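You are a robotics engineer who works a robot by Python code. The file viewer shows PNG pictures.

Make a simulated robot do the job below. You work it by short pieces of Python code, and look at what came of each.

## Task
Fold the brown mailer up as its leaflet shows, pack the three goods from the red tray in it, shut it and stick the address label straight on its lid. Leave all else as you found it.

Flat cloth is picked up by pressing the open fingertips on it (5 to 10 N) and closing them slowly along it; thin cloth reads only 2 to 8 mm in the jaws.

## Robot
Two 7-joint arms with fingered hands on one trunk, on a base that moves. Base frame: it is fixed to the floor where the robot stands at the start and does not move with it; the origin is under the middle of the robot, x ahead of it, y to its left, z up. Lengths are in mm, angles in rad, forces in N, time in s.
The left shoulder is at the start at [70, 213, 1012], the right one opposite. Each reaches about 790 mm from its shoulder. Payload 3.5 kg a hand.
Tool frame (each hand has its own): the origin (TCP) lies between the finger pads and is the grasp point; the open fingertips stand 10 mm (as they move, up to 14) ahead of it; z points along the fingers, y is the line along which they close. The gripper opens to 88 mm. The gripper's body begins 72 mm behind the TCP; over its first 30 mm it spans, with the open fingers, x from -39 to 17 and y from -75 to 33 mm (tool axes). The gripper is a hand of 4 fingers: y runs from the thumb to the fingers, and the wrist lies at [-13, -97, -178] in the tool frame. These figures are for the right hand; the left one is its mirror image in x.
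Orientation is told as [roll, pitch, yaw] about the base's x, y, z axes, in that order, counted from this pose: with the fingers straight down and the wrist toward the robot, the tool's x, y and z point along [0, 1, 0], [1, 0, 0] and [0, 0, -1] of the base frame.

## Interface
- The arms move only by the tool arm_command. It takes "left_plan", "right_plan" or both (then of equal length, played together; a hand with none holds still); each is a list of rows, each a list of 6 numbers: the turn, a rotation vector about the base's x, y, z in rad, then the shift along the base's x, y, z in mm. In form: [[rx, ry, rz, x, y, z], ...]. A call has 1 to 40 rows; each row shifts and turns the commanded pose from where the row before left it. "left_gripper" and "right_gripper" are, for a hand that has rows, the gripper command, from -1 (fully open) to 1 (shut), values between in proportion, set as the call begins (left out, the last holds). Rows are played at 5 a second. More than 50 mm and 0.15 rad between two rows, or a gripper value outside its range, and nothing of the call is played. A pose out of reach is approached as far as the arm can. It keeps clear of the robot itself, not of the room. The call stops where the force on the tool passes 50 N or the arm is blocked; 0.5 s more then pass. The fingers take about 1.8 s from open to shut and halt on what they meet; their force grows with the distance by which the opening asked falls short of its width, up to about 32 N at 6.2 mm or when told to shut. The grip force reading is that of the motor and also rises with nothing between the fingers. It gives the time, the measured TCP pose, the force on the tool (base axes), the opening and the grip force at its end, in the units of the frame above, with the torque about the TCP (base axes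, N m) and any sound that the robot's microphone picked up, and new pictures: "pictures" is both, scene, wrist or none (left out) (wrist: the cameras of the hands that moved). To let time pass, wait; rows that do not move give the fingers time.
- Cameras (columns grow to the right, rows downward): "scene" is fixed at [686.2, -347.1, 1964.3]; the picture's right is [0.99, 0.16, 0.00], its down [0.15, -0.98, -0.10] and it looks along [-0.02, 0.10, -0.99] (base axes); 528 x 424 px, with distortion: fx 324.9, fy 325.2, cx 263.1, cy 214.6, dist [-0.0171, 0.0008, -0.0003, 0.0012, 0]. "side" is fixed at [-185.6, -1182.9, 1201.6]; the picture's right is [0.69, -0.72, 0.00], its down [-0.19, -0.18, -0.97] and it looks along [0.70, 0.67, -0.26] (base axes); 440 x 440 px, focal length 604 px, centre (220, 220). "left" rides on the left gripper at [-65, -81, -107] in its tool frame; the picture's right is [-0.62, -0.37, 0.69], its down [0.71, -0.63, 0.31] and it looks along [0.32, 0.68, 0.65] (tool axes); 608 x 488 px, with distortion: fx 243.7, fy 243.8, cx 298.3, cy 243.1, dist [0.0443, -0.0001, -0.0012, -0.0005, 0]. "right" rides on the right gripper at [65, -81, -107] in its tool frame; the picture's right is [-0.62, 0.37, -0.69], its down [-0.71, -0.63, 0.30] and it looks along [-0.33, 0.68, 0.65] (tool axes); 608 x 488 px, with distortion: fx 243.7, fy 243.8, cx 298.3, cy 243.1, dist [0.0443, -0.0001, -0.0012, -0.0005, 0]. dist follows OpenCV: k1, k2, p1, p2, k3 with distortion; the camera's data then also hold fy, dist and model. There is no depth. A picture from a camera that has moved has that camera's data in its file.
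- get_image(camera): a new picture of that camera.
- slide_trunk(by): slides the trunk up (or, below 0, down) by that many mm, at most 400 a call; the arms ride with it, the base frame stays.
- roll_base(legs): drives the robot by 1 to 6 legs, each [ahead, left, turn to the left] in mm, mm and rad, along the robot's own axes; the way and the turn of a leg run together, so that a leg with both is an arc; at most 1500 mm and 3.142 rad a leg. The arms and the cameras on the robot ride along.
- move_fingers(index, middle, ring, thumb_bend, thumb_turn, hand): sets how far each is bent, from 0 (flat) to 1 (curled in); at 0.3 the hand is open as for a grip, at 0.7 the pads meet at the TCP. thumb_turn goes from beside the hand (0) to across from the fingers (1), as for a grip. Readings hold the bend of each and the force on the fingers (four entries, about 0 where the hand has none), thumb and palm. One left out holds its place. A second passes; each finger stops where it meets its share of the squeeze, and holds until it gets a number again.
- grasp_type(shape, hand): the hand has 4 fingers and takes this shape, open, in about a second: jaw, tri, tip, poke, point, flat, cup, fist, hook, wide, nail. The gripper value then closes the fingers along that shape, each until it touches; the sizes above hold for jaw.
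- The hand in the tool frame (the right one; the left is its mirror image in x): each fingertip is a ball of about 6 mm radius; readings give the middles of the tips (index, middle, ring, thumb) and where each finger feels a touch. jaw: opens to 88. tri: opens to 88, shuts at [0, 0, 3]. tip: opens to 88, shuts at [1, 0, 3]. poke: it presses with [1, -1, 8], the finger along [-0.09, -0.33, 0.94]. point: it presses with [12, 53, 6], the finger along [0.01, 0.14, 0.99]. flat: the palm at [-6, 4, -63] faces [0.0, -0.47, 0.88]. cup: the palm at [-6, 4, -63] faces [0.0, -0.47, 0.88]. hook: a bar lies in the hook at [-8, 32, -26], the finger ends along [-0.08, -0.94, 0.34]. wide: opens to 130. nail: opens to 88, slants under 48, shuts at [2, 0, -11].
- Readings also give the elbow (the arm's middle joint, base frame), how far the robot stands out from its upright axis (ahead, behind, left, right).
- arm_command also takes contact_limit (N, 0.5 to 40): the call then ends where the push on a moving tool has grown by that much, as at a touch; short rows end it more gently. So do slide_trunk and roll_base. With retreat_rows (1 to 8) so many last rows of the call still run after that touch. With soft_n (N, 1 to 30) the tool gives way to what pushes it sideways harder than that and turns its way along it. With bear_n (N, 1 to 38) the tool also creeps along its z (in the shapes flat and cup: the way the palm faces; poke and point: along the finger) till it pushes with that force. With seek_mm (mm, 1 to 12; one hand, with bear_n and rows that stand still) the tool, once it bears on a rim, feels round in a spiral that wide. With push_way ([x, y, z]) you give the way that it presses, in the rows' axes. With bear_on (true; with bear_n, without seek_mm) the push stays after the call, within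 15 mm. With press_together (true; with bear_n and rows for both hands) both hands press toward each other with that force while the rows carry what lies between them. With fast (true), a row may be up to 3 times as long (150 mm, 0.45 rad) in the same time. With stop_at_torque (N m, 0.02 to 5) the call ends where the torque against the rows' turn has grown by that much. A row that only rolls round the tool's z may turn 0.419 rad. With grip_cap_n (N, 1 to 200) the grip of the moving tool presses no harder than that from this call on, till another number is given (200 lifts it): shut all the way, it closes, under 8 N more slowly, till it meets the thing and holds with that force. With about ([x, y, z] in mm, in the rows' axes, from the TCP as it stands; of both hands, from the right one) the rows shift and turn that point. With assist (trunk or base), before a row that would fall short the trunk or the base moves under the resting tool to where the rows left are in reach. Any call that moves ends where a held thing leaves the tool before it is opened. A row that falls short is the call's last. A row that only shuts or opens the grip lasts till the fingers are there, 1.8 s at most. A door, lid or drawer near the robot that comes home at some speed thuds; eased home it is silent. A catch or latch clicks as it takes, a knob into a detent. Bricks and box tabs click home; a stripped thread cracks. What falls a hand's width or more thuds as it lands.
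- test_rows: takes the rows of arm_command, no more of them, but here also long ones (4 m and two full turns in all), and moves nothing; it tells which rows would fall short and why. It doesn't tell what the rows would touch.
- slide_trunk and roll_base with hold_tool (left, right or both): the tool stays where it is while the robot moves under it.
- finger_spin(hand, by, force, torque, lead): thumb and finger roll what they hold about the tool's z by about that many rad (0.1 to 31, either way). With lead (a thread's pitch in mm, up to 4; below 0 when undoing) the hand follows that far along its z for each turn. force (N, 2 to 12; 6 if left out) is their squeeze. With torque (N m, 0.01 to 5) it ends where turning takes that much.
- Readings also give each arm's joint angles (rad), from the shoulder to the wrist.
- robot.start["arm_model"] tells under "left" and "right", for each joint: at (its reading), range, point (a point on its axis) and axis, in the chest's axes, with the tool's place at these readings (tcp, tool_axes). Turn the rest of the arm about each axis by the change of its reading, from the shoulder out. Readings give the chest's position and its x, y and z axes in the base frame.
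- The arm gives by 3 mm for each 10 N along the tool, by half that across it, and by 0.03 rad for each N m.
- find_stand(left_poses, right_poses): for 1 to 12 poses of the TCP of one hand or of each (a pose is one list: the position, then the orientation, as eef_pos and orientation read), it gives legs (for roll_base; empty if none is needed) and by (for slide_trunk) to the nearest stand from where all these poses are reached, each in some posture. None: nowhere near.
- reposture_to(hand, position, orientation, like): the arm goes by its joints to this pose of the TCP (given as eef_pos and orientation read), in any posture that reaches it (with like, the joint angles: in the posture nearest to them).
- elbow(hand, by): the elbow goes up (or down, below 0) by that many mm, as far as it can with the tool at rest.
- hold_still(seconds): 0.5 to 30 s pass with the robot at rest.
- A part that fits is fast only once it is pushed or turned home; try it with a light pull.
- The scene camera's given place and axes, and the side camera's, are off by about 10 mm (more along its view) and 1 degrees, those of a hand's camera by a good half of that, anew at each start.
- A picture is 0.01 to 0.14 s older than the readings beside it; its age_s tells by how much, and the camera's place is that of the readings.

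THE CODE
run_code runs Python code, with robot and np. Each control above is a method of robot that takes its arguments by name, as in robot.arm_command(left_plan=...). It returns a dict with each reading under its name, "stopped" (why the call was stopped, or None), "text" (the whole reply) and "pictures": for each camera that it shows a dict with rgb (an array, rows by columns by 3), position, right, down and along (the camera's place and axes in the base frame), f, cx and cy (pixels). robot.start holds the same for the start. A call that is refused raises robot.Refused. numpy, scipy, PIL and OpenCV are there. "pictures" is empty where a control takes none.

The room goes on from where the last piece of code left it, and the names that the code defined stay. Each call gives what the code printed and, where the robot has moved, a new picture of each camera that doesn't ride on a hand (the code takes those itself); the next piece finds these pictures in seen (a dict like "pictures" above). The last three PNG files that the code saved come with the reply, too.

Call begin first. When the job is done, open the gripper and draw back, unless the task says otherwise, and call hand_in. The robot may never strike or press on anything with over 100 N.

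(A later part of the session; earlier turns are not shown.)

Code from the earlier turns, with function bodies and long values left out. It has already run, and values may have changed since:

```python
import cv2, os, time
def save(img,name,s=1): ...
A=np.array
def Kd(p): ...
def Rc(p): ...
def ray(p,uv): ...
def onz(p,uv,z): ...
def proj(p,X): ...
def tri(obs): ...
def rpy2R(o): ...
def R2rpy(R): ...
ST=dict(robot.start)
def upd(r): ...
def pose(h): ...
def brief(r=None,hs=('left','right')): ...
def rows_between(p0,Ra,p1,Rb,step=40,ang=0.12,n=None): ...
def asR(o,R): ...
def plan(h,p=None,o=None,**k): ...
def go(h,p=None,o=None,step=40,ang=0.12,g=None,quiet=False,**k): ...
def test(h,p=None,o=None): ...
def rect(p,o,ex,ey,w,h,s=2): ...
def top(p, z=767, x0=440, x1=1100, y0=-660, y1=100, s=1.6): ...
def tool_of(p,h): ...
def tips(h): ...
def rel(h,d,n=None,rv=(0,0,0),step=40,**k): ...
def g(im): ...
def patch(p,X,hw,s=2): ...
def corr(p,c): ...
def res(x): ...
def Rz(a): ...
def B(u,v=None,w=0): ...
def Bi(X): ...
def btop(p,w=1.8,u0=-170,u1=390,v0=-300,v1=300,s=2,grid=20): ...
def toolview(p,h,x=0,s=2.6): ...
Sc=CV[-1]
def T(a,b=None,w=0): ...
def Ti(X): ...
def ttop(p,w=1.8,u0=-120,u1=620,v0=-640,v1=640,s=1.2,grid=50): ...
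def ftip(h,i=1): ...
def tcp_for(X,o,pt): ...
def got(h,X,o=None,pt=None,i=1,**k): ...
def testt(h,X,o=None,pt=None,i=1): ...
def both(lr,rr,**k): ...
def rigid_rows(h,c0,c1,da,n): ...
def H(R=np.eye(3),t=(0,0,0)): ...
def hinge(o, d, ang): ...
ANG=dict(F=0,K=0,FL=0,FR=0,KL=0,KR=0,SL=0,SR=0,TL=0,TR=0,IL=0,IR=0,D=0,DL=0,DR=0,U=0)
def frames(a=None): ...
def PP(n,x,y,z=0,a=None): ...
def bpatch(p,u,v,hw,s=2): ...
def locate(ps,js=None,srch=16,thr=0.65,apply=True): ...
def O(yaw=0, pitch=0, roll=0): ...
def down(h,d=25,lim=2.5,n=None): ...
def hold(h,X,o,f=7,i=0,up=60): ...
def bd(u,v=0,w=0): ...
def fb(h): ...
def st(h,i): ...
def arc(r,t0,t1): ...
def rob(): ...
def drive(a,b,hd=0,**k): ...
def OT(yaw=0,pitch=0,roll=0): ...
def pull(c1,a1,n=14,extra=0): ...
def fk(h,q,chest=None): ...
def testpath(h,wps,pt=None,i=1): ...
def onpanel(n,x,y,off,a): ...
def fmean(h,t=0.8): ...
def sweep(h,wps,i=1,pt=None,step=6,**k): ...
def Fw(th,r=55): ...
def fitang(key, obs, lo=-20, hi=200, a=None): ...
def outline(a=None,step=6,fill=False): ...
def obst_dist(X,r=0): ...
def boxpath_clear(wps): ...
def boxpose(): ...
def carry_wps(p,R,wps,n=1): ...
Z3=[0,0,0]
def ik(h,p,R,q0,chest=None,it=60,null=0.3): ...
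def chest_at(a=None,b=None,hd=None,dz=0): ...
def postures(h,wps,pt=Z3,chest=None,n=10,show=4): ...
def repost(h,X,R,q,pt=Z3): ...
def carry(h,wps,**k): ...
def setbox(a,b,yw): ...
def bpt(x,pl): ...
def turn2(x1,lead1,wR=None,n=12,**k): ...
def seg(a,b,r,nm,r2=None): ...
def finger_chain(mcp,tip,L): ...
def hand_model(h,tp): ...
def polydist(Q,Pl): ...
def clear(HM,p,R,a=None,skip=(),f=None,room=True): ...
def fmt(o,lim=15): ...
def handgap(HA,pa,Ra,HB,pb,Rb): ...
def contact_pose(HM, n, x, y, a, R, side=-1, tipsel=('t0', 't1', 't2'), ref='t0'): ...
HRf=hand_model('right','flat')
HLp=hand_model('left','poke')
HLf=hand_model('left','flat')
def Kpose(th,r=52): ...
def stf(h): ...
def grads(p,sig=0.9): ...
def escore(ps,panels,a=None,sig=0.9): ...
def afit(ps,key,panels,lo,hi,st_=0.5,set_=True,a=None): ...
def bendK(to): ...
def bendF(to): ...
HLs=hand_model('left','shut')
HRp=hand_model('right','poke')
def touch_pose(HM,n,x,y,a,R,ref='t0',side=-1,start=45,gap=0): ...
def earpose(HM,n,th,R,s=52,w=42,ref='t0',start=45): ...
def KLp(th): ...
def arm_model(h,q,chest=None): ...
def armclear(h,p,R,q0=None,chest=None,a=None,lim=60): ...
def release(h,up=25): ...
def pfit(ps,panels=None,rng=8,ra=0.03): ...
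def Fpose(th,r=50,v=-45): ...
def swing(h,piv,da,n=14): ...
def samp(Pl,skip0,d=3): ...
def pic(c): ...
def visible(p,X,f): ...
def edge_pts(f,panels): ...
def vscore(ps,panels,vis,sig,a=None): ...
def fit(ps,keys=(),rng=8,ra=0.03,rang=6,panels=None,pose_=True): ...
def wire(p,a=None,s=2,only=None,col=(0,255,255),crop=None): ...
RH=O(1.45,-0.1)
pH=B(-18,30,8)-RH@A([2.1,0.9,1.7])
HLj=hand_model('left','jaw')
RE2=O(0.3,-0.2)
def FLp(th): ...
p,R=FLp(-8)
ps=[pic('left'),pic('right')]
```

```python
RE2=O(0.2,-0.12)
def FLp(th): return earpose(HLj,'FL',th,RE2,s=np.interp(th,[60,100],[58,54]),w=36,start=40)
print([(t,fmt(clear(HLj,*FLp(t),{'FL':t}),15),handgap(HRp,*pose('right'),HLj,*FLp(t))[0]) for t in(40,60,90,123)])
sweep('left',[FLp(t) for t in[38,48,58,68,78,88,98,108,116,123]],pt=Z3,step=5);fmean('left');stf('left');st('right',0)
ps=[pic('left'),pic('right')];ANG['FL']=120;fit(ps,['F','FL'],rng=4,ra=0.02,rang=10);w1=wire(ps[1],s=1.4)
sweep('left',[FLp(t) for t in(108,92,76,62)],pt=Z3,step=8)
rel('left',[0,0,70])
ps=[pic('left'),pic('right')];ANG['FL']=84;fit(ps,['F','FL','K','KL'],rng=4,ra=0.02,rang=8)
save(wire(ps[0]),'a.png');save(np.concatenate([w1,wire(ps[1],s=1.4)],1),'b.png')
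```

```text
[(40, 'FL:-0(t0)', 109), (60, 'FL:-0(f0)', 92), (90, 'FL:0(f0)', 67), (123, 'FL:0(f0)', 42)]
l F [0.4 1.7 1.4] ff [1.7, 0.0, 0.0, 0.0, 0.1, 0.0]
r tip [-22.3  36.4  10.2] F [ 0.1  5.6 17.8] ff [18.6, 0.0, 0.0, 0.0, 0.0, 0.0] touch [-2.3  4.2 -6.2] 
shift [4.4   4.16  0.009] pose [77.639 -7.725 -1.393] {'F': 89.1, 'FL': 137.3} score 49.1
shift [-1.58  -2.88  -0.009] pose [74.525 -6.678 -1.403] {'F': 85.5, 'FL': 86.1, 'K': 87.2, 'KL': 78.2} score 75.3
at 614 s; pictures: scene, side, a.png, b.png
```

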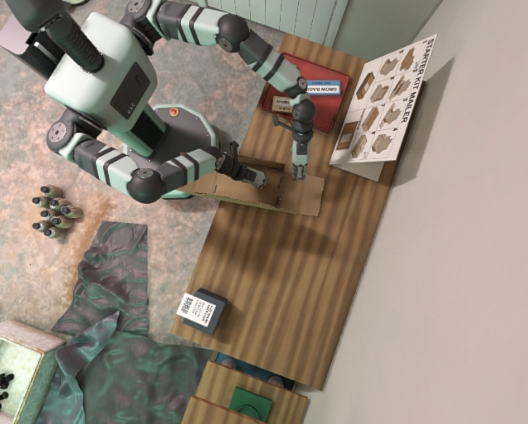

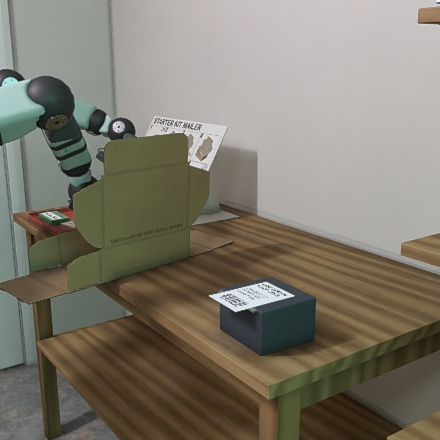

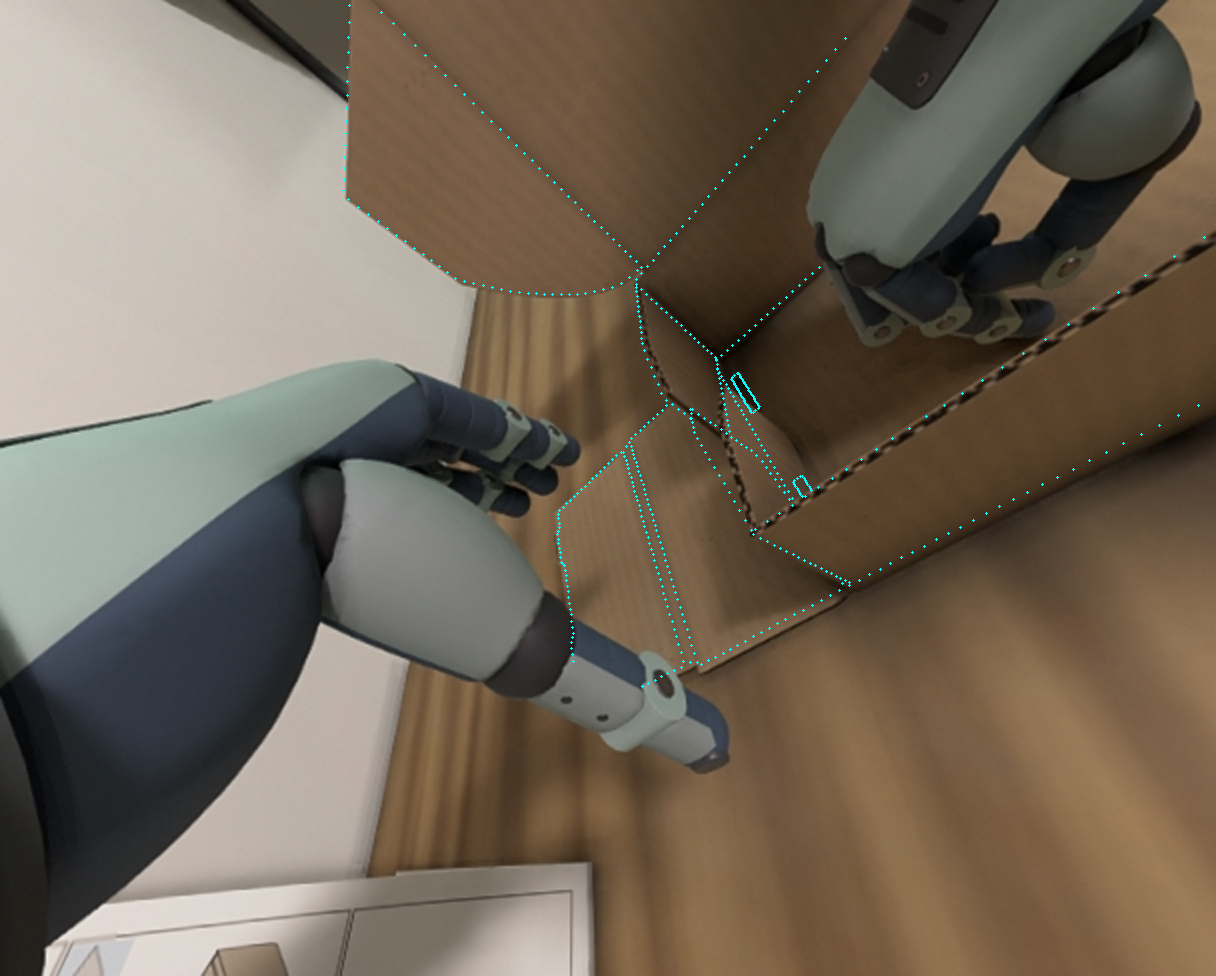

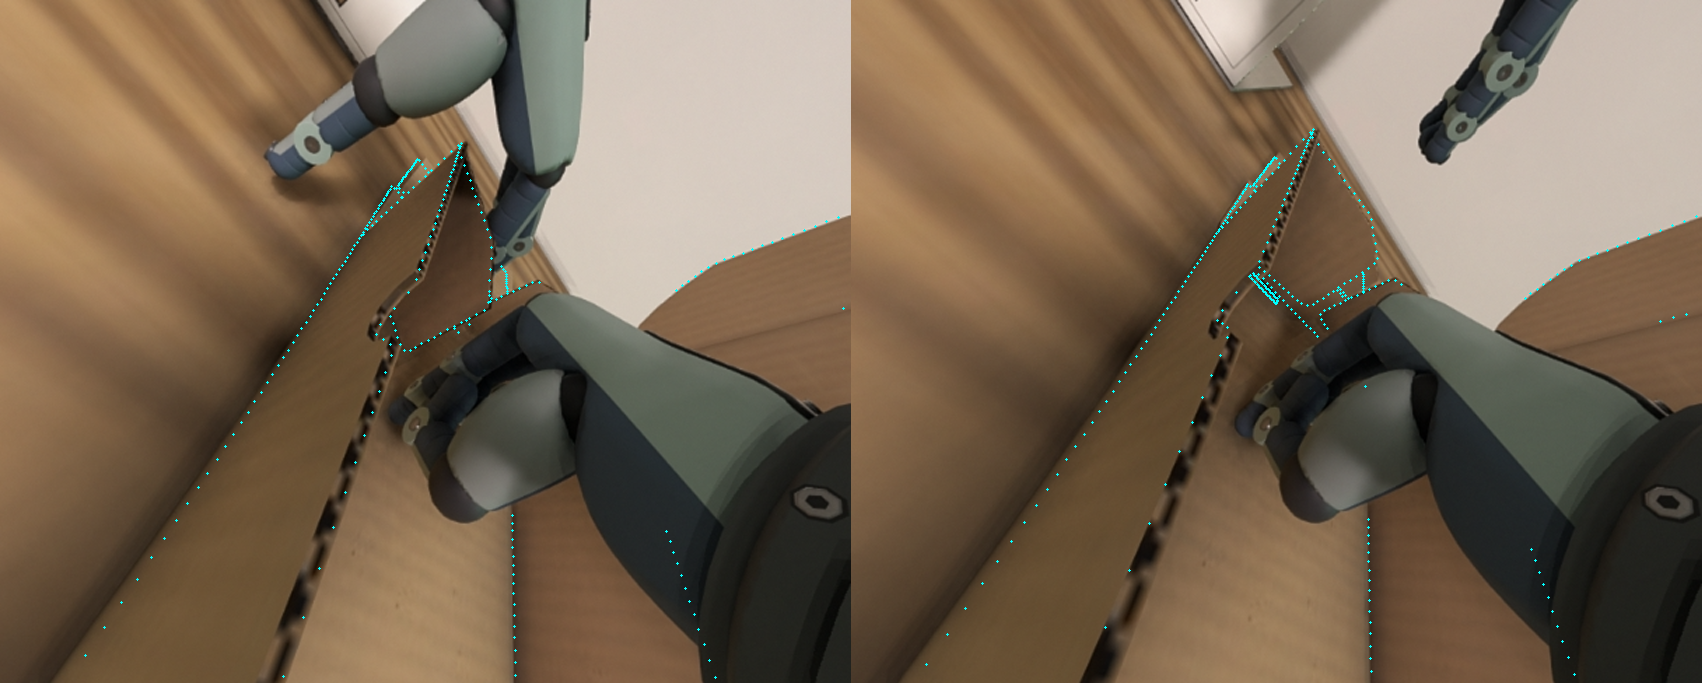

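```python
ANG['FL']=100;fit(ps,['F','FL','K','KL'],rng=3,ra=0.01,rang=6)
save(wire(ps[0],s=4,crop=(280,100,480,350)),'a.png')
RE3=O(0.1,-0.1)
def FLb(th): return touch_pose(HLj,'FL',50,40,{'FL':th},RE3,ref='t2',side=1,start=20),RE3
RH=O(1.45,-0.1);pH=B(-18,-25,8)-RH@A([2.1,0.9,1.7])
print([(t,fmt(clear(HLj,*FLb(t),{'FL':min(t,100)}),15),handgap(HRp,pH,RH,HLj,*FLb(t))) for t in(110,100,70,50)])
```

```text
shift [-1.088  1.17  -0.003] pose [75.497 -5.41  -1.406] {'F': 86.4, 'FL': 100.6, 'K': 86.8, 'KL': 80.4} score 73.9
[(110, 'FL:9(f2)', (64, np.str_('f0'), np.str_('f0'))), (100, 'FL:-0(f2)', (71, np.str_('f0'), np.str_('f0'))), (70, 'FL:0(f2)', (94, np.str_('f0'), np.str_('f0'))), (50, 'FL:0(f2)', (111, np.str_('f0'), np.str_('f0')))]
at 614 s; pictures: a.png
```

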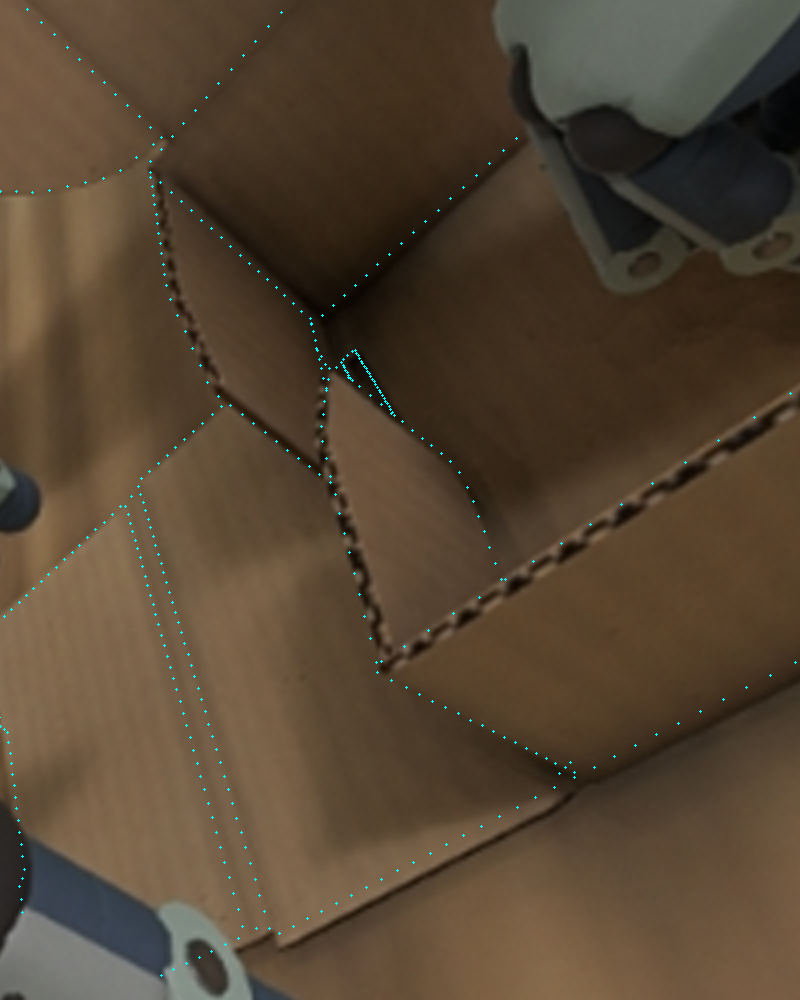

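```python
release('right',20);hold('right',B(-18,-15,2),RH,f=16,up=25)
ps=[pic('left'),pic('right')];fit(ps,['F','FL','K','KL'],rng=4,ra=0.015,rang=3)
def backFL(to):
    p,R=FLb(ANG['FL']+10);sweep('left',[(p+A([0,0,60]),R),(p,R)],pt=Z3,step=12);stf('left')
    sweep('left',[FLb(t) for t in np.linspace(ANG['FL'],to,6)],pt=Z3,step=5);fmean('left');stf('left')
    a0=ANG['FL'];ANG['FL']=to;ps=[pic('left'),pic('right')];fit(ps,['FL'],rang=10,pose_=False);w1=wire(ps[0],s=1.4)
    sweep('left',[FLb(t) for t in np.linspace(to,a0+8,5)[1:]],pt=Z3,step=6);rel('left',[0,0,65]);rel('left',bd(0,60,0))
    ANG['FL']=92;ps=[pic('left'),pic('right')];fit(ps,['FL','F'],rng=3,ra=0.01,rang=10)
    save(np.concatenate([w1,wire(ps[0],s=1.4)],1),'a.png')
backFL(62)
```

```text
right holds [-19.108 -14.465   8.616] [-1.6, -1.2, 17.2] None
shift [ 0.    -2.18  -0.007] pose [73.346 -5.768 -1.413] {'F': 88.1, 'FL': 98.4, 'K': 87.3, 'KL': 81.3} score 94.2
l F [-0.2 -0.3 -0.4] ff [0.1, 0.0, 0.0, 0.1, 0.0, 0.1]
l F [ 0.3 -0.9 -0.4] ff [0.0, 0.0, 0.4, 0.1, 0.0, 0.1]
shift [0. 0. 0.] pose [73.346 -5.768 -1.413] {'FL': 62.2} score 67.7
shift [-1.088  0.99   0.001] pose [74.154 -4.539 -1.413] {'FL': 83.1, 'F': 88.1} score 100.3
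at 633 s; pictures: scene, side, a.png
```

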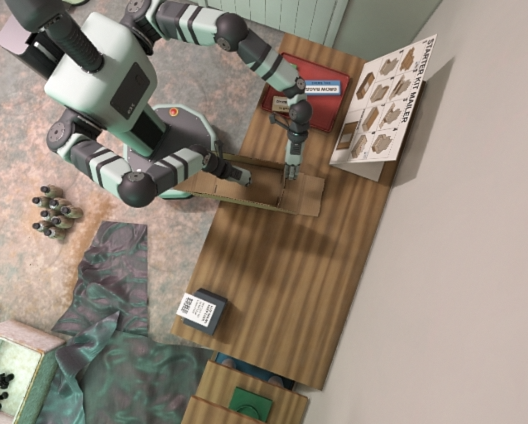

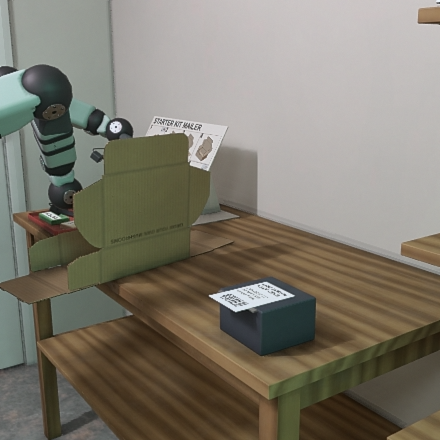

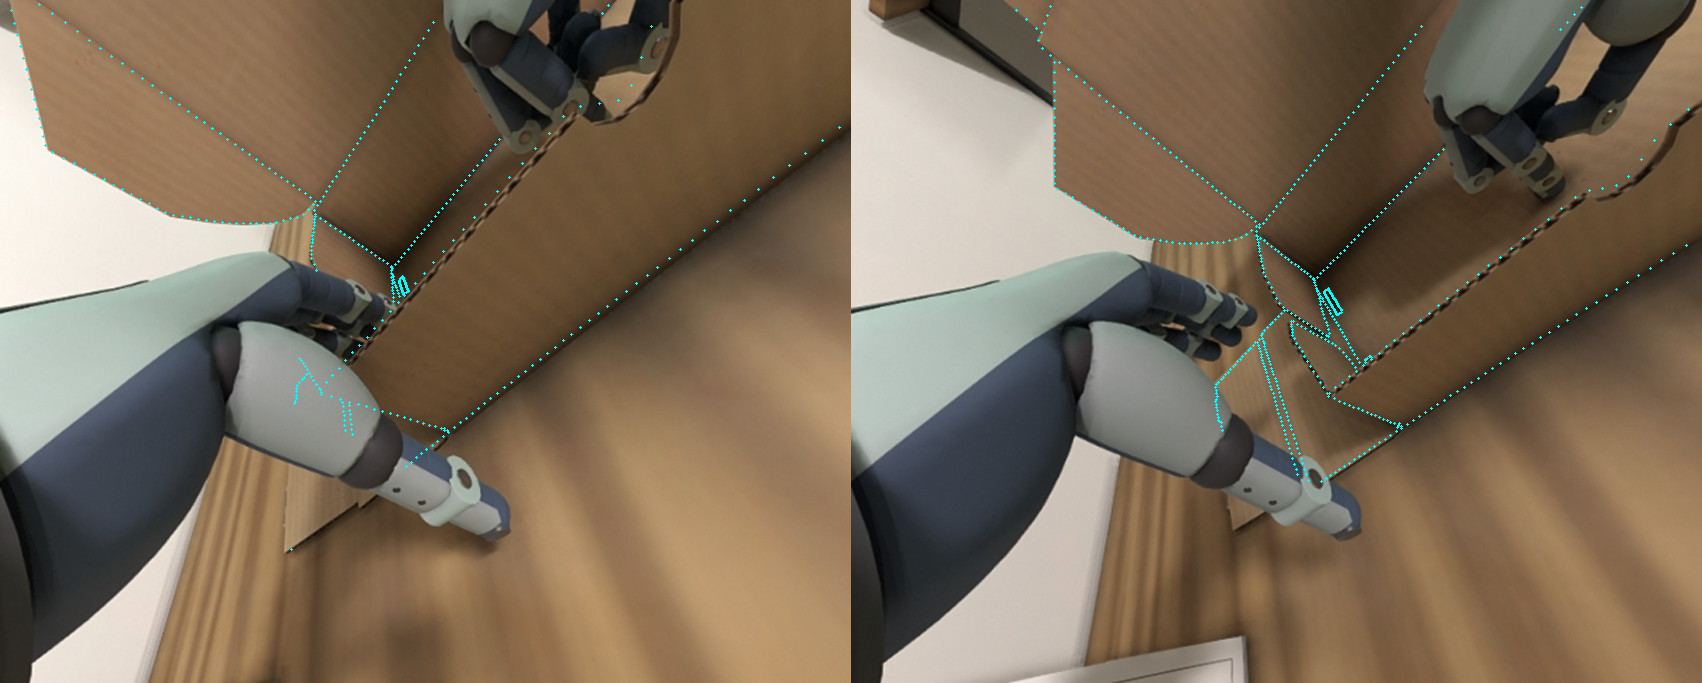

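```python
RHl=O(0.0,0);pHl=B(0,0,8)-RHl@A([-2.1,0.9,1.7])
def FRp(th):
    R=O(np.interp(th,[0,60,125],[1.2,1.45,2.0]),-0.12);return earpose(HRf,'FR',th,R,s=np.interp(th,[0,50,90],[52,54,50]),w=26,ref='t2' if th<45 else 't1',start=45)
def FRp(th):
    R=O(np.interp(th,[0,60,125],[1.2,1.45,2.0]),-0.12);return earpose(HRf,'FR',th,R,s=np.interp(th,[0,50,90],[50,44,50]),w=26,ref='t1',start=55)
def KRp(th):
    R=O(np.interp(th,[0,60,125],[2.15,1.8,1.2]),-0.12);return earpose(HRf,'KR',th,R,s=np.interp(th,[0,50,90],[50,44,50]),w=26,ref='t1',start=55)
print(fmt(clear(HLp,pHl,RHl,skip=('t0',)),30))
for t in(-8,20,50,80,100,122): print('KR',t,Bi(KRp(t)[0]).round(),fmt(clear(HRf,*KRp(t),{'KR':t}),20),handgap(HLp,pHl,RHl,HRf,*KRp(t))[0])
for t in(-8,20,50,80,100,122): print('FR',t,Bi(FRp(t)[0]).round(),fmt(clear(HRf,*FRp(t),{'FR':t,'KR':83}),20),handgap(HLp,pHl,RHl,HRf,*FRp(t))[0])
for a_,b_,hd in[(-570,0,0),(-600,40,0),(-570,60,-0.1)]:
    C=chest_at(a_,b_,hd,0);print(a_,b_,hd,armclear('left',pHl,RHl,chest=C),'|',[armclear('right',*w,chest=C,lim=30) for w in(KRp(0),KRp(122),FRp(0),FRp(122))])
```

```text
base:7(f0) table:9(f0) F:30(cam)
KR -8 [ 147. -244.   -1.] KR:-0(t0) 174
KR 20 [ 107. -251.    1.] KR:0(t0) SR:19(t1) 164
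KR 50 [  66. -239.    2.] KR:-0(t1) 142
KR 80 [  28. -222.    3.] KR:0(t1) 121
KR 100 [   8. -203.    3.] KR:0(t1) 103
KR 122 [  -4. -178.    3.] KR:-0(t1) 85
FR -8 [-149. -244.   -1.] FR:0(t2) 116
FR 20 [-113. -251.    0.] FR:0(t2) SR:19(t1) 117
FR 50 [ -75. -240.    1.] FR:0(t2) SR:20(t1) 108
FR 80 [ -38. -222.    2.] FR:0(t1) KR:19(t2) 100
FR 100 [ -19. -205.    2.] FR:-0(t1) KR:7(f2) 94
FR 122 [  -8. -183.    2.] FR:0(t1) KR:1(f2) 82
-570 0 0 err 3 margin 0.16  | ['err 0 margin 0.26 ', 'err 0 margin 0.24 ', 'err 92 margin 0.00 ', 'err 0 margin 0.41 ']
-600 40 0 err 54 margin 0.00  | ['err 0 margin 0.41 ', 'err 0 margin 0.40 ', 'err 20 margin 0.00 ', 'err 0 margin 0.48 ']
-570 60 -0.1 err 0 margin 0.32  | ['err 0 margin 0.40 ', 'err 0 margin 0.36 ', 'err 47 margin 0.00 ', 'err 0 margin 0.43 ']
at 633 s; pictures: none, as the robot has not moved
```

```python
def FRp(th):
    R=O(np.interp(th,[0,60,125],[0.95,1.25,1.7]),-0.12);return earpose(HLf,'FR',th,R,s=np.interp(th,[0,50,90,125],[50,46,52,58]),w=26,ref='t1',start=55)
RH=O(1.45,-0.05);pH=B(-5,10,8)-RH@A([2.1,0.9,1.7])
print(fmt(clear(HRp,pH,RH,skip=('t0',)),30))
for t in(-8,20,50,80,100,122): print('FR',t,Bi(FRp(t)[0]).round(),fmt(clear(HLf,*FRp(t),{'FR':t}),20),handgap(HRp,pH,RH,HLf,*FRp(t)))
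for a_,b_,hd in[(-457,112,-0.15),(-560,60,0),(-560,20,0.1),(-540,0,0.1)]:
    C=chest_at(a_,b_,hd,0);print(a_,b_,hd,armclear('right',pH,RH,chest=C),'|',[armclear('left',*w,chest=C,lim=30) for w in(FRp(0),FRp(60),FRp(122))])
```

```text
base:8(f0) table:10(f0) F:25(cam)
FR -8 [-149. -243.   -0.] FR:0(t0) (107, np.str_('cam'), np.str_('t1'))
FR 20 [-110. -250.    1.] FR:0(t0) SR:19(t1) (104, np.str_('cam'), np.str_('t2'))
FR 50 [ -71. -239.    1.] FR:0(t1) (95, np.str_('cam'), np.str_('t2'))
FR 80 [ -37. -223.    2.] FR:0(t1) (88, np.str_('cam'), np.str_('t2'))
FR 100 [ -20. -205.    2.] FR:-0(t1) (79, np.str_('th'), np.str_('t1'))
FR 122 [  -8. -181.    2.] FR:0(t2) (59, np.str_('th'), np.str_('t1'))
-457 112 -0.15 err 0 margin 0.60 U:25(fore) D:37(fore) DR:41(fore) | ['err 269 margin 0.00 ', 'err 124 margin 0.00 ', 'err 141 margin 0.00 ']
-560 60 0 err 0 margin 0.53 U:44(fore) DR:45(fore) D:46(j5) | ['err 0 margin 0.11 ', 'err 0 margin 0.10 ', 'err 43 margin 0.00 ']
-560 20 0.1 err 0 margin 0.55 U:39(fore) DR:44(fore) D:45(fore) | ['err 0 margin 0.12 ', 'err 0 margin 0.17 ', 'err 28 margin 0.00 ']
-540 0 0.1 err 0 margin 0.52 U:34(fore) D:41(fore) DR:42(fore) | ['err 0 margin 0.04 ', 'err 0 margin 0.14 ', 'err 18 margin 0.00 ']
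at 633 s; pictures: none, as the robot has not moved
```

```python
import itertools
QN={'left':A([2.1,0.3,0.6,1.7,0.3,0,-0.5]),'right':A([2.1,0.3,0.6,1.7,0.3,0,-0.5])}
def stands(LW,RW,As,Bs,Hs,Zs,top=5,a=None,q0=None):
    out=[]
    for a_,b_,hd,dz in itertools.product(As,Bs,Hs,Zs):
        C=chest_at(a_,b_,hd,dz);mm={};cl=99;qs={}
        for h,W in(('left',LW),('right',RW)):
            q=(q0 or QN)[h];m_=9
            for k,w in enumerate(W):
                q,err,m,_=ik(h,w[0],w[1],q,C,it=24 if k==0 else 16);m_=min(m_,m if err<3 else -err/100)
                if k==0: qs[h]=q
                if m_<0: break
                cl=min(cl,min(v[0] for v in clear(arm_model(h,q,C),np.zeros(3),np.eye(3),w[2] if len(w)>2 else a).values()))
            mm[h]=round(m_,2)
            if m_<0: break
        out.append((min(min(mm.values()),cl/60),a_,b_,hd,dz,mm,round(cl),qs))
    out.sort(key=lambda o:-o[0])
    for o in out[:top]: print(np.round(o[0],2),o[1:7],{k:v.round(1) for k,v in o[7].items()})
    return out
t0=time.time();o=stands([FRp(0),FRp(60),FRp(122)],[(pH,RH)],[-580,-630],[0,70],[0,0.15],[0,90]);print(time.time()-t0,ST['trunk travel left (down, up)'])
```

```text
0.12 (-630, 0, 0.15, 90, {'left': np.float64(0.12), 'right': np.float64(0.32)}, 46) {'left': array([ 1.7,  0.3,  0.6,  1.9,  0.1,  0.7, -0.9]), 'right': array([ 1.5, -0.1,  0.6,  0.6,  0.5, -0.1, -0.3])}
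0.08 (-630, 0, 0, 0, {'left': np.float64(0.13), 'right': np.float64(0.08)}, 46) {'left': array([ 2. ,  0.5,  0.6,  2.3,  0.3,  0.7, -0.7]), 'right': array([ 1.6, -0.3,  0.4,  0.5,  0.5, -0.4, -0.2])}
0.07 (-580, 0, 0.15, 90, {'left': np.float64(0.07), 'right': np.float64(0.45)}, 45) {'left': array([ 1.7,  0.3,  0.6,  2.1, -0. ,  0.9, -1. ]), 'right': array([ 1.6,  0.1,  0.7,  1.1,  0.6,  0.2, -0.3])}
0.06 (-580, 0, 0, 0, {'left': np.float64(0.06), 'right': np.float64(0.28)}, 46) {'left': array([ 2. ,  0.5,  0.6,  2.4,  0.3,  0.9, -0.6]), 'right': array([ 1.8, -0.1,  0.8,  1. ,  0.7,  0.1, -0.3])}
0.04 (-630, 70, 0, 90, {'left': np.float64(0.04), 'right': np.float64(0.22)}, 46) {'left': array([ 1.7,  0.2,  0.7,  2. ,  0.3,  0.9, -0.7]), 'right': array([ 1.4, -0.2,  0.4,  0.4,  0.4, -0.2, -0.3])}
2.0169081687927246 [-617.0, 223.0]
at 633 s; pictures: none, as the robot has not moved
```

```python
def FRp(th):
    R=O(np.interp(th,[0,60,125],[0.9,1.1,1.35]),0.1);return earpose(HLf,'FR',th,R,s=np.interp(th,[0,50,90,125],[50,46,54,64]),w=26,ref='t1',start=55)
RH=O(1.5,-0.08);pH=B(0,0,8)-RH@A([2.1,0.9,1.7])
for t in(-8,20,50,80,100,122): print('FR',t,Bi(FRp(t)[0]).round(),fmt(clear(HLf,*FRp(t),{'FR':t}),20),handgap(HRp,pH,RH,HLf,*FRp(t)))
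o=stands([FRp(0),FRp(60),FRp(122)],[(pH,RH)],[-550,-600],[-30,30],[0,0.15],[0,90])
```

```text
FR -8 [-155. -243.   19.] FR:0(t0) (96, np.str_('cam'), np.str_('f1'))
FR 20 [-118. -249.   20.] FR:-0(t0) SR:19(t1) (87, np.str_('cam'), np.str_('f2'))
FR 50 [ -84. -239.   21.] FR:0(t1) (75, np.str_('cam'), np.str_('f2'))
FR 80 [ -56. -223.   22.] FR:0(t1) (64, np.str_('cam'), np.str_('f2'))
FR 100 [ -41. -208.   22.] FR:0(t2) (55, np.str_('cam'), np.str_('f2'))
FR 122 [ -30. -189.   22.] FR:0(t2) (44, np.str_('cam'), np.str_('palm'))
0.33 (-600, -30, 0.15, 90, {'left': np.float64(0.33), 'right': np.float64(0.4)}, 36) {'left': array([ 1.9,  0.3,  0.6,  2. ,  0.3,  0.5, -0.8]), 'right': array([ 1.6,  0. ,  0.7,  1. ,  0.5,  0.2, -0.3])}
0.32 (-600, -30, 0.15, 0, {'left': np.float64(0.32), 'right': np.float64(0.44)}, 36) {'left': array([ 2.2,  0.4,  0.7,  2.2,  0.4,  0.3, -0.6]), 'right': array([ 1.8,  0. ,  0.7,  1.2,  0.6,  0.1, -0.2])}
0.31 (-600, 30, 0, 90, {'left': np.float64(0.31), 'right': np.float64(0.34)}, 36) {'left': array([ 1.9,  0.3,  0.6,  2.1,  0.4,  0.6, -0.6]), 'right': array([ 1.5, -0.1,  0.7,  0.9,  0.5,  0.1, -0.5])}
0.3 (-550, -30, 0.15, 90, {'left': np.float64(0.3), 'right': np.float64(0.47)}, 30) {'left': array([ 1.9,  0.3,  0.6,  2.2,  0.3,  0.6, -0.8]), 'right': array([ 1.7,  0.1,  0.7,  1.3,  0.6,  0.4, -0.2])}
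0.26 (-600, 30, 0, 0, {'left': np.float64(0.26), 'right': np.float64(0.39)}, 36) {'left': array([ 2.2,  0.3,  0.7,  2.3,  0.5,  0.4, -0.4]), 'right': array([ 1.8, -0. ,  0.7,  1.1,  0.6,  0.1, -0.4])}
at 633 s; pictures: none, as the robot has not moved
```

```python
release('right');got('right',B(-25,-90,150),O(1.45,-0.1),i=0,quiet=True);go('right',B(-25,-140,290),quiet=True);rel('left',[0,0,100])
upd(robot.slide_trunk(by=50))
drive(-600,0,0.08)
upd(robot.grasp_type(shape='flat',hand='left'))
p,R=FRp(-10)
ok=testpath('right',[(B(-10,-120,300),RH),(pH+A([0,0,100]),RH),(pH,RH)],pt=Z3)&testpath('left',[(p+bd(-60,0,160),R),(p,R),FRp(60),FRp(122)],pt=Z3)
if ok:
    go('left',p+bd(-60,0,160),R,quiet=True);go('right',B(-10,-120,300),RH,quiet=True);go('right',pH+A([0,0,100]),RH,quiet=True)
    ps=[pic('left'),pic('right')];fit(ps,['F','FR','KR','K'],rng=6,ra=0.02,rang=4)
    hold('right',B(0,0,2),RH,f=20,up=60)
    ps=[pic('left'),pic('right')];fit(ps,['F','FR','KR','K'],rng=4,ra=0.015,rang=3)
    save(wire(ps[0]),'a.png');save(wire(ps[1]),'b.png')
```

```text
robot (array([-583.9,  -16.6]), np.float64(0.076)) None
right every row is in reach
left every row is in reach
shift [ 0.675 -1.125  0.003] pose [73.149 -5.382 -1.41 ] {'F': 88.8, 'FR': 0.5, 'KR': 1.2, 'K': 87.2} score 126.9
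right holds [ 0.252 -3.413  9.321] [-1.4, -2.2, 19.7] None
shift [-2.    -1.88  -0.006] pose [70.972 -3.709 -1.416] {'F': 89.8, 'FR': 0.2, 'KR': 2.5, 'K': 87.1} score 109.2
at 655 s; pictures: scene, side, a.png, b.png
```

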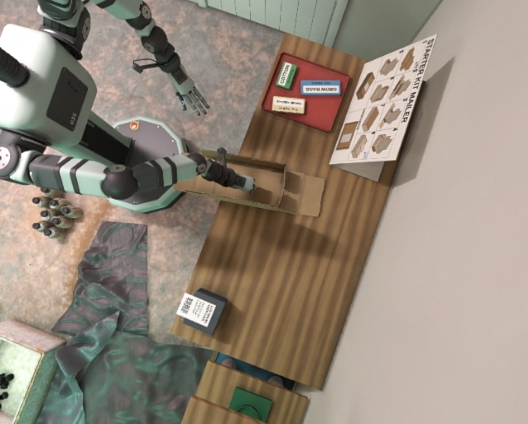

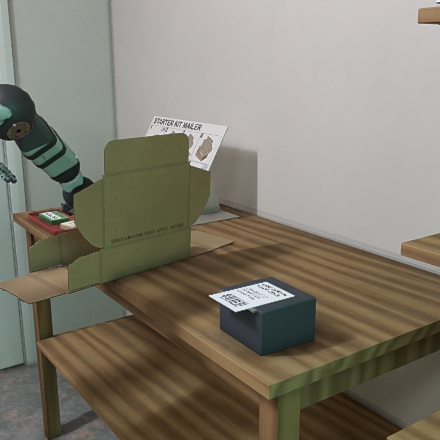

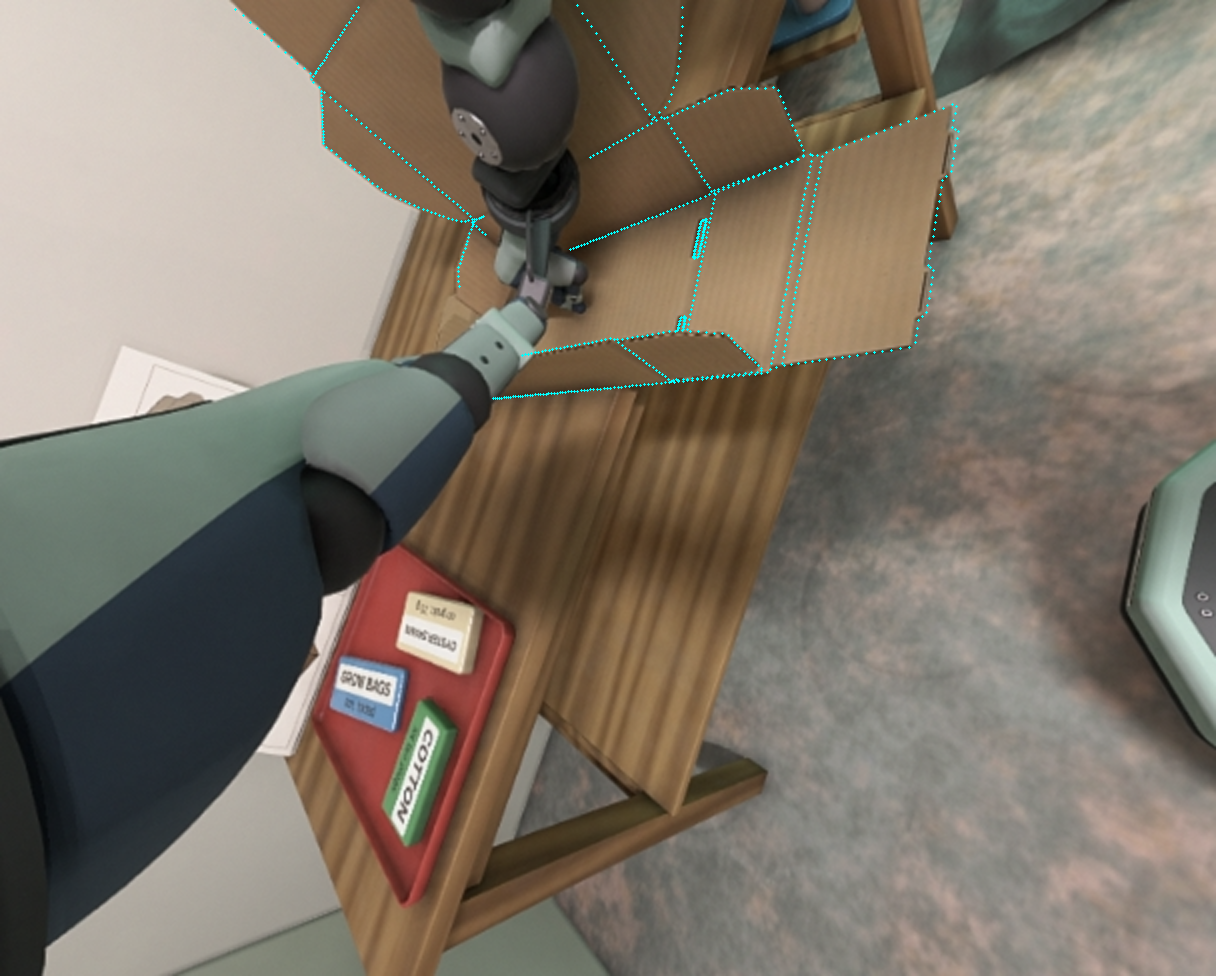

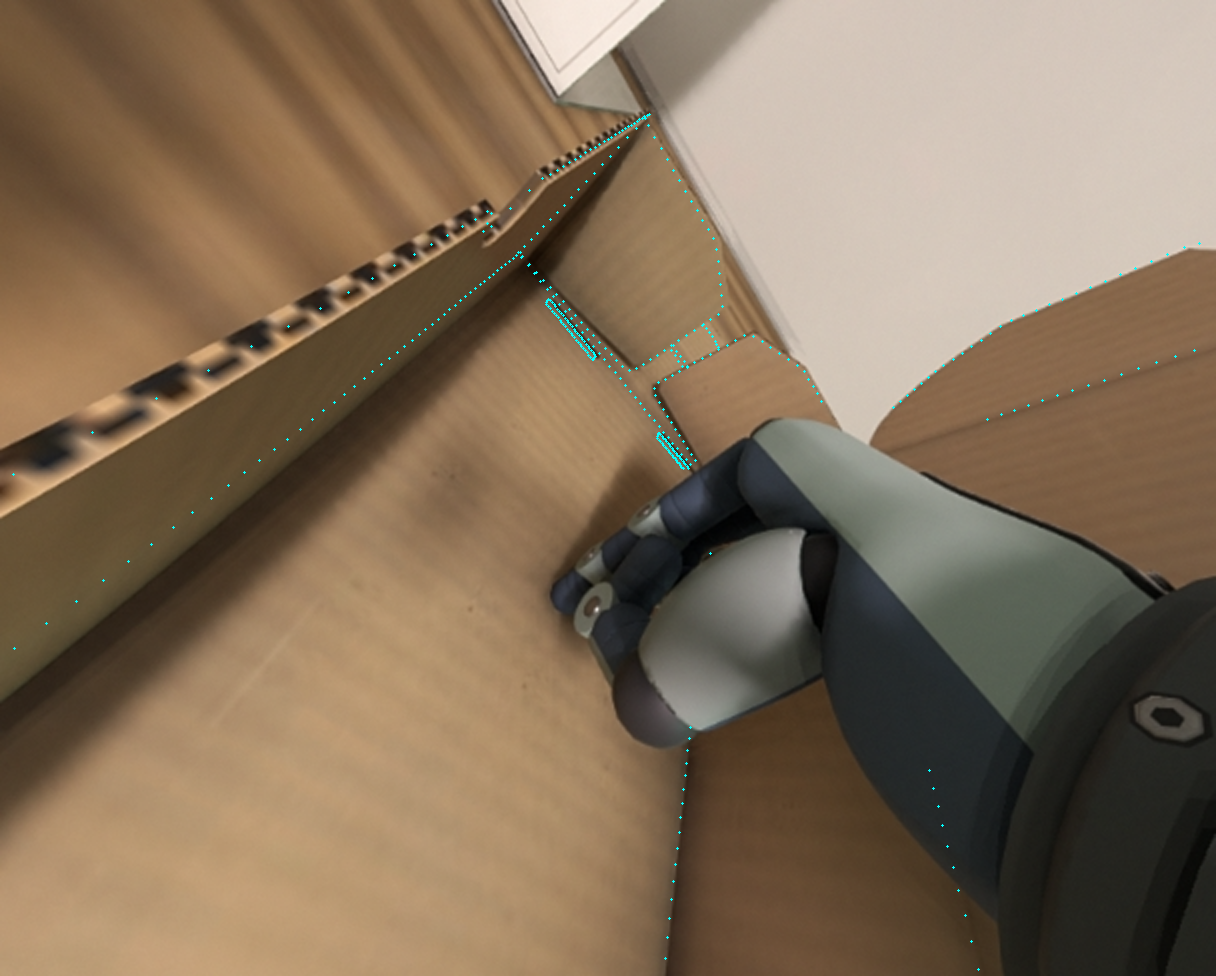

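```python
def bendear(h,n,PF,to,fromth=-10,look=None):
    p,R=PF(fromth);sweep(h,[(p+A([0,0,80]),R),(p,R)],pt=Z3,step=15);stf(h)
    sweep(h,[PF(t) for t in np.arange(fromth+10,61,10)],pt=Z3,step=5) if fromth<50 else None
    fmean(h);stf(h)
    if np.abs(fb(h)).max()>3.5: print('too hard');return
    sweep(h,[PF(t) for t in list(np.arange(max(70,fromth+10),to-3,10))+[to]],pt=Z3,step=5);fmean(h);stf(h)
    ANG[n]=to;ps=[pic(h)];fit(ps,[n],rang=10,pose_=False);w1=wire(ps[0],s=1.4)
    sweep(h,[PF(t) for t in(105,90,75,60)],pt=Z3,step=8)
    p,R=PF(60);go(h,p+bd(0,-20,70),R,quiet=True)
    ANG[n]=84;ps=[pic(h)];fit(ps,[n,n[0]],rng=4,ra=0.015,rang=8)
    save(np.concatenate([w1,wire(ps[0],s=1.4)],1),'a.png')
bendear('left','FR',FRp,121)
```

```text
l F [ 0.2 -0.3  0.1] ff [0.1, 0.0, 0.0, 0.0, 0.0, 0.1]
l F [-0.7 -0.7 -0.1] ff [0.0, 0.9, 0.0, 0.1, 0.0, 0.1]
l F [ 0.7 -1.1 -0.3] ff [0.0, 0.0, 1.0, 0.1, 0.1, 0.0]
shift [0. 0. 0.] pose [70.972 -3.709 -1.416] {'FR': 124.9} score 27.6
shift [-0.94   5.97   0.011] pose [76.726 -1.86  -1.405] {'FR': 81.2, 'F': 89.6} score 44.6
at 672 s; pictures: scene, side, a.png
```

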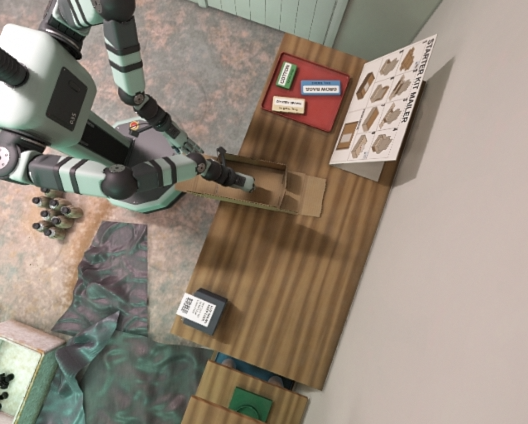

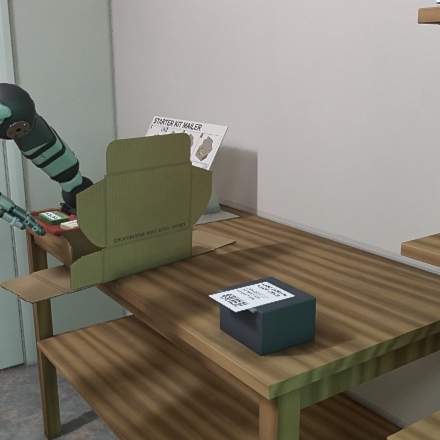

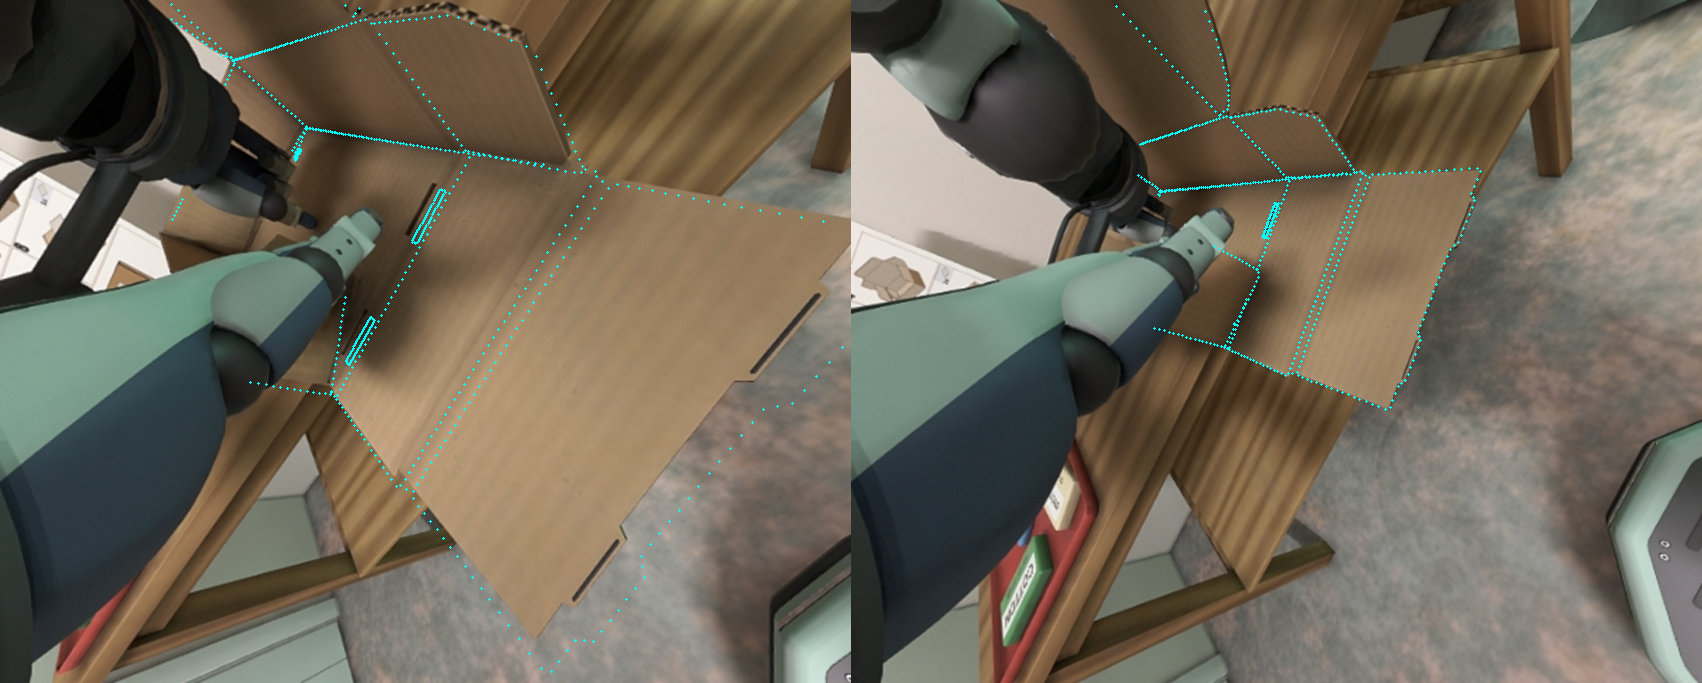

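```python
def S1(th):
    al=min(max(th,0),35)*0.35;a=dict(SR=th,TR=al,IR=al,KR=np.clip(th,82,90),FR=np.clip(th,81,90))
    R=O(np.interp(th,[0,30,60,90],[2.75,2.45,2.05,1.75]),np.interp(th,[0,30,60,90],[-0.68,-0.6,-0.4,-0.2]))
    return touch_pose(HRf,'IR',45,np.interp(th,[0,60,90],[38,25,10]),a,R,ref='t1',start=70),R,a
def S2(ph):
    a=dict(SR=90,TR=ph/2,IR=ph/2,KR=90,FR=90);R=O(np.interp(ph,[25,70],[1.75,1.55]),np.interp(ph,[25,110],[-0.2,0.05]))
    return touch_pose(HRf,'IR',45,np.interp(ph,[25,70],[10,0]),a,R,ref='t1',start=60),R,a
RHl=O(0.15,-0.05);pHl=B(-5,55,8)-RHl@A([-2.1,0.9,1.7])
for nm,w in [(('S',t),S1(t)) for t in(-5,0,15,30,45,60,75,90)]+[(('ph',t),S2(t)) for t in(45,70,90,110)]:
    print(nm,Ti(w[0]).round(),fmt(clear(HRf,*w),20),'| L',fmt(clear(HLp,pHl,RHl,w[2],skip=('t0','f0')),30),handgap(HLp,pHl,RHl,HRf,w[0],w[1])[0])
RJ=O(1.571,0);pJ=B(0,-118,30)
o=stands([(pHl,RHl)],[KRp(0),KRp(122),S1(0),S1(45),S1(90),S2(110),(pJ,RJ,dict(SR=90,TR=90,IR=90))],[-520,-570],[30,110],[-0.2,-0.4],[-50,0],q0={'left':QN['left'],'right':A([1.2,0.6,1.2,1.8,-0.3,0.4,-1.5])})
```

```text
('S', -5) [-183. -136.  -87.] IR:0(f1) | L base:19(th) table:21(th) F:22(th) 262
('S', 0) [-184. -136.  -75.] IR:0(f1) | L base:19(th) table:21(th) F:22(th) 258
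('S', 15) [-191. -131.  -34.] IR:0(t2) | L base:19(th) table:21(th) F:22(th) 242
('S', 30) [-185. -122.    5.] IR:-0(t2) | L base:19(th) table:21(th) F:22(th) 218
('S', 45) [-174. -110.   40.] IR:0(t2) | L base:19(th) table:21(th) F:22(th) 191
('S', 60) [-157.  -93.   65.] IR:0(t2) | L base:19(th) table:21(th) F:22(th) 162
('S', 75) [-135.  -73.   82.] IR:0(t1) | L base:19(th) table:21(th) F:22(th) 133
('S', 90) [-112.  -50.   91.] IR:-0(t1) | L base:19(th) table:21(th) F:22(th) 102
('ph', 45) [-100.  -36.   89.] IR:0(t1) | L base:19(th) table:21(th) F:22(th) 84
('ph', 70) [-90. -18.  80.] IR:-0(t1) | L IR:15(cam) base:19(th) table:21(th) F:22(th) 69
('ph', 90) [-85. -18.  69.] IR:-0(t1) | L base:19(th) table:21(th) F:22(th) IR:28(cam) 68
('ph', 110) [-85. -18.  58.] IR:0(t1) TR:9(t3) SR:15(t3) FR:18(t3) | L base:19(th) table:21(th) F:22(th) 73
0.36 (-570, 110, -0.4, -50, {'left': np.float64(0.67), 'right': np.float64(0.36)}, 42) {'left': array([ 1.7,  0.3,  0.5,  0.7, -0.1, -0.7, -1.1]), 'right': array([ 1.7,  0.8,  1. ,  1.7,  0.3, -0.2, -1.7])}
0.35 (-570, 110, -0.4, 0, {'left': np.float64(0.47), 'right': np.float64(0.35)}, 42) {'left': array([ 1.5,  0.2,  0.6,  0.5, -0.1, -0.7, -1.1]), 'right': array([ 1.6,  0.7,  0.9,  1.7,  0.2, -0.1, -1.7])}
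0.24 (-520, 110, -0.4, -50, {'left': np.float64(0.78), 'right': np.float64(0.24)}, 42) {'left': array([ 1.8,  0.4,  0.5,  1.2, -0.1, -0.4, -1.1]), 'right': array([ 1.8,  0.9,  1. ,  1.9,  0.3, -0.1, -1.7])}
0.22 (-520, 110, -0.4, 0, {'left': np.float64(0.75), 'right': np.float64(0.22)}, 42) {'left': array([ 1.7,  0.4,  0.5,  1. , -0.1, -0.4, -1.1]), 'right': array([ 1.6,  0.9,  0.9,  1.9,  0.2, -0.1, -1.8])}
0.19 (-570, 30, -0.4, -50, {'left': np.float64(0.87), 'right': np.float64(0.19)}, 42) {'left': array([ 1.8,  0.5,  0.5,  0.9, -0.2, -0.6, -1.2]), 'right': array([ 1.7,  0.6,  1. ,  1.9,  0.3,  0. , -1.5])}
at 672 s; pictures: none, as the robot has not moved
```

```python
for nm,uv in [('bottle',(83,212)),('bottle',(56,192)),('bottle',(60,237)),('cloth',(103,221)),('cloth',(147,225))]:
    print(nm,Ti(onz(Sc,uv,0))[:2].round(),Ti(onz(Sc,uv,150))[:2].round())
print('door',Ti(onz(Sc,(200,8),0))[:2].round(),Ti(onz(Sc,(280,33),0))[:2].round())
save(np.concatenate([Sc['rgb'][150:330,0:200],pic('scene')['rgb'][150:330,0:200]],1),'a.png',4)
```

```text
bottle [-885. -389.] [-802. -374.]
bottle [-1090.  -333.] [-991. -323.]
bottle [-958. -576.] [-869. -548.]
cloth [-750. -397.] [-677. -382.]
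cloth [-490. -327.] [-437. -317.]
door [-698. 1090.] [-154. 1106.]
at 672 s; pictures: a.png
```

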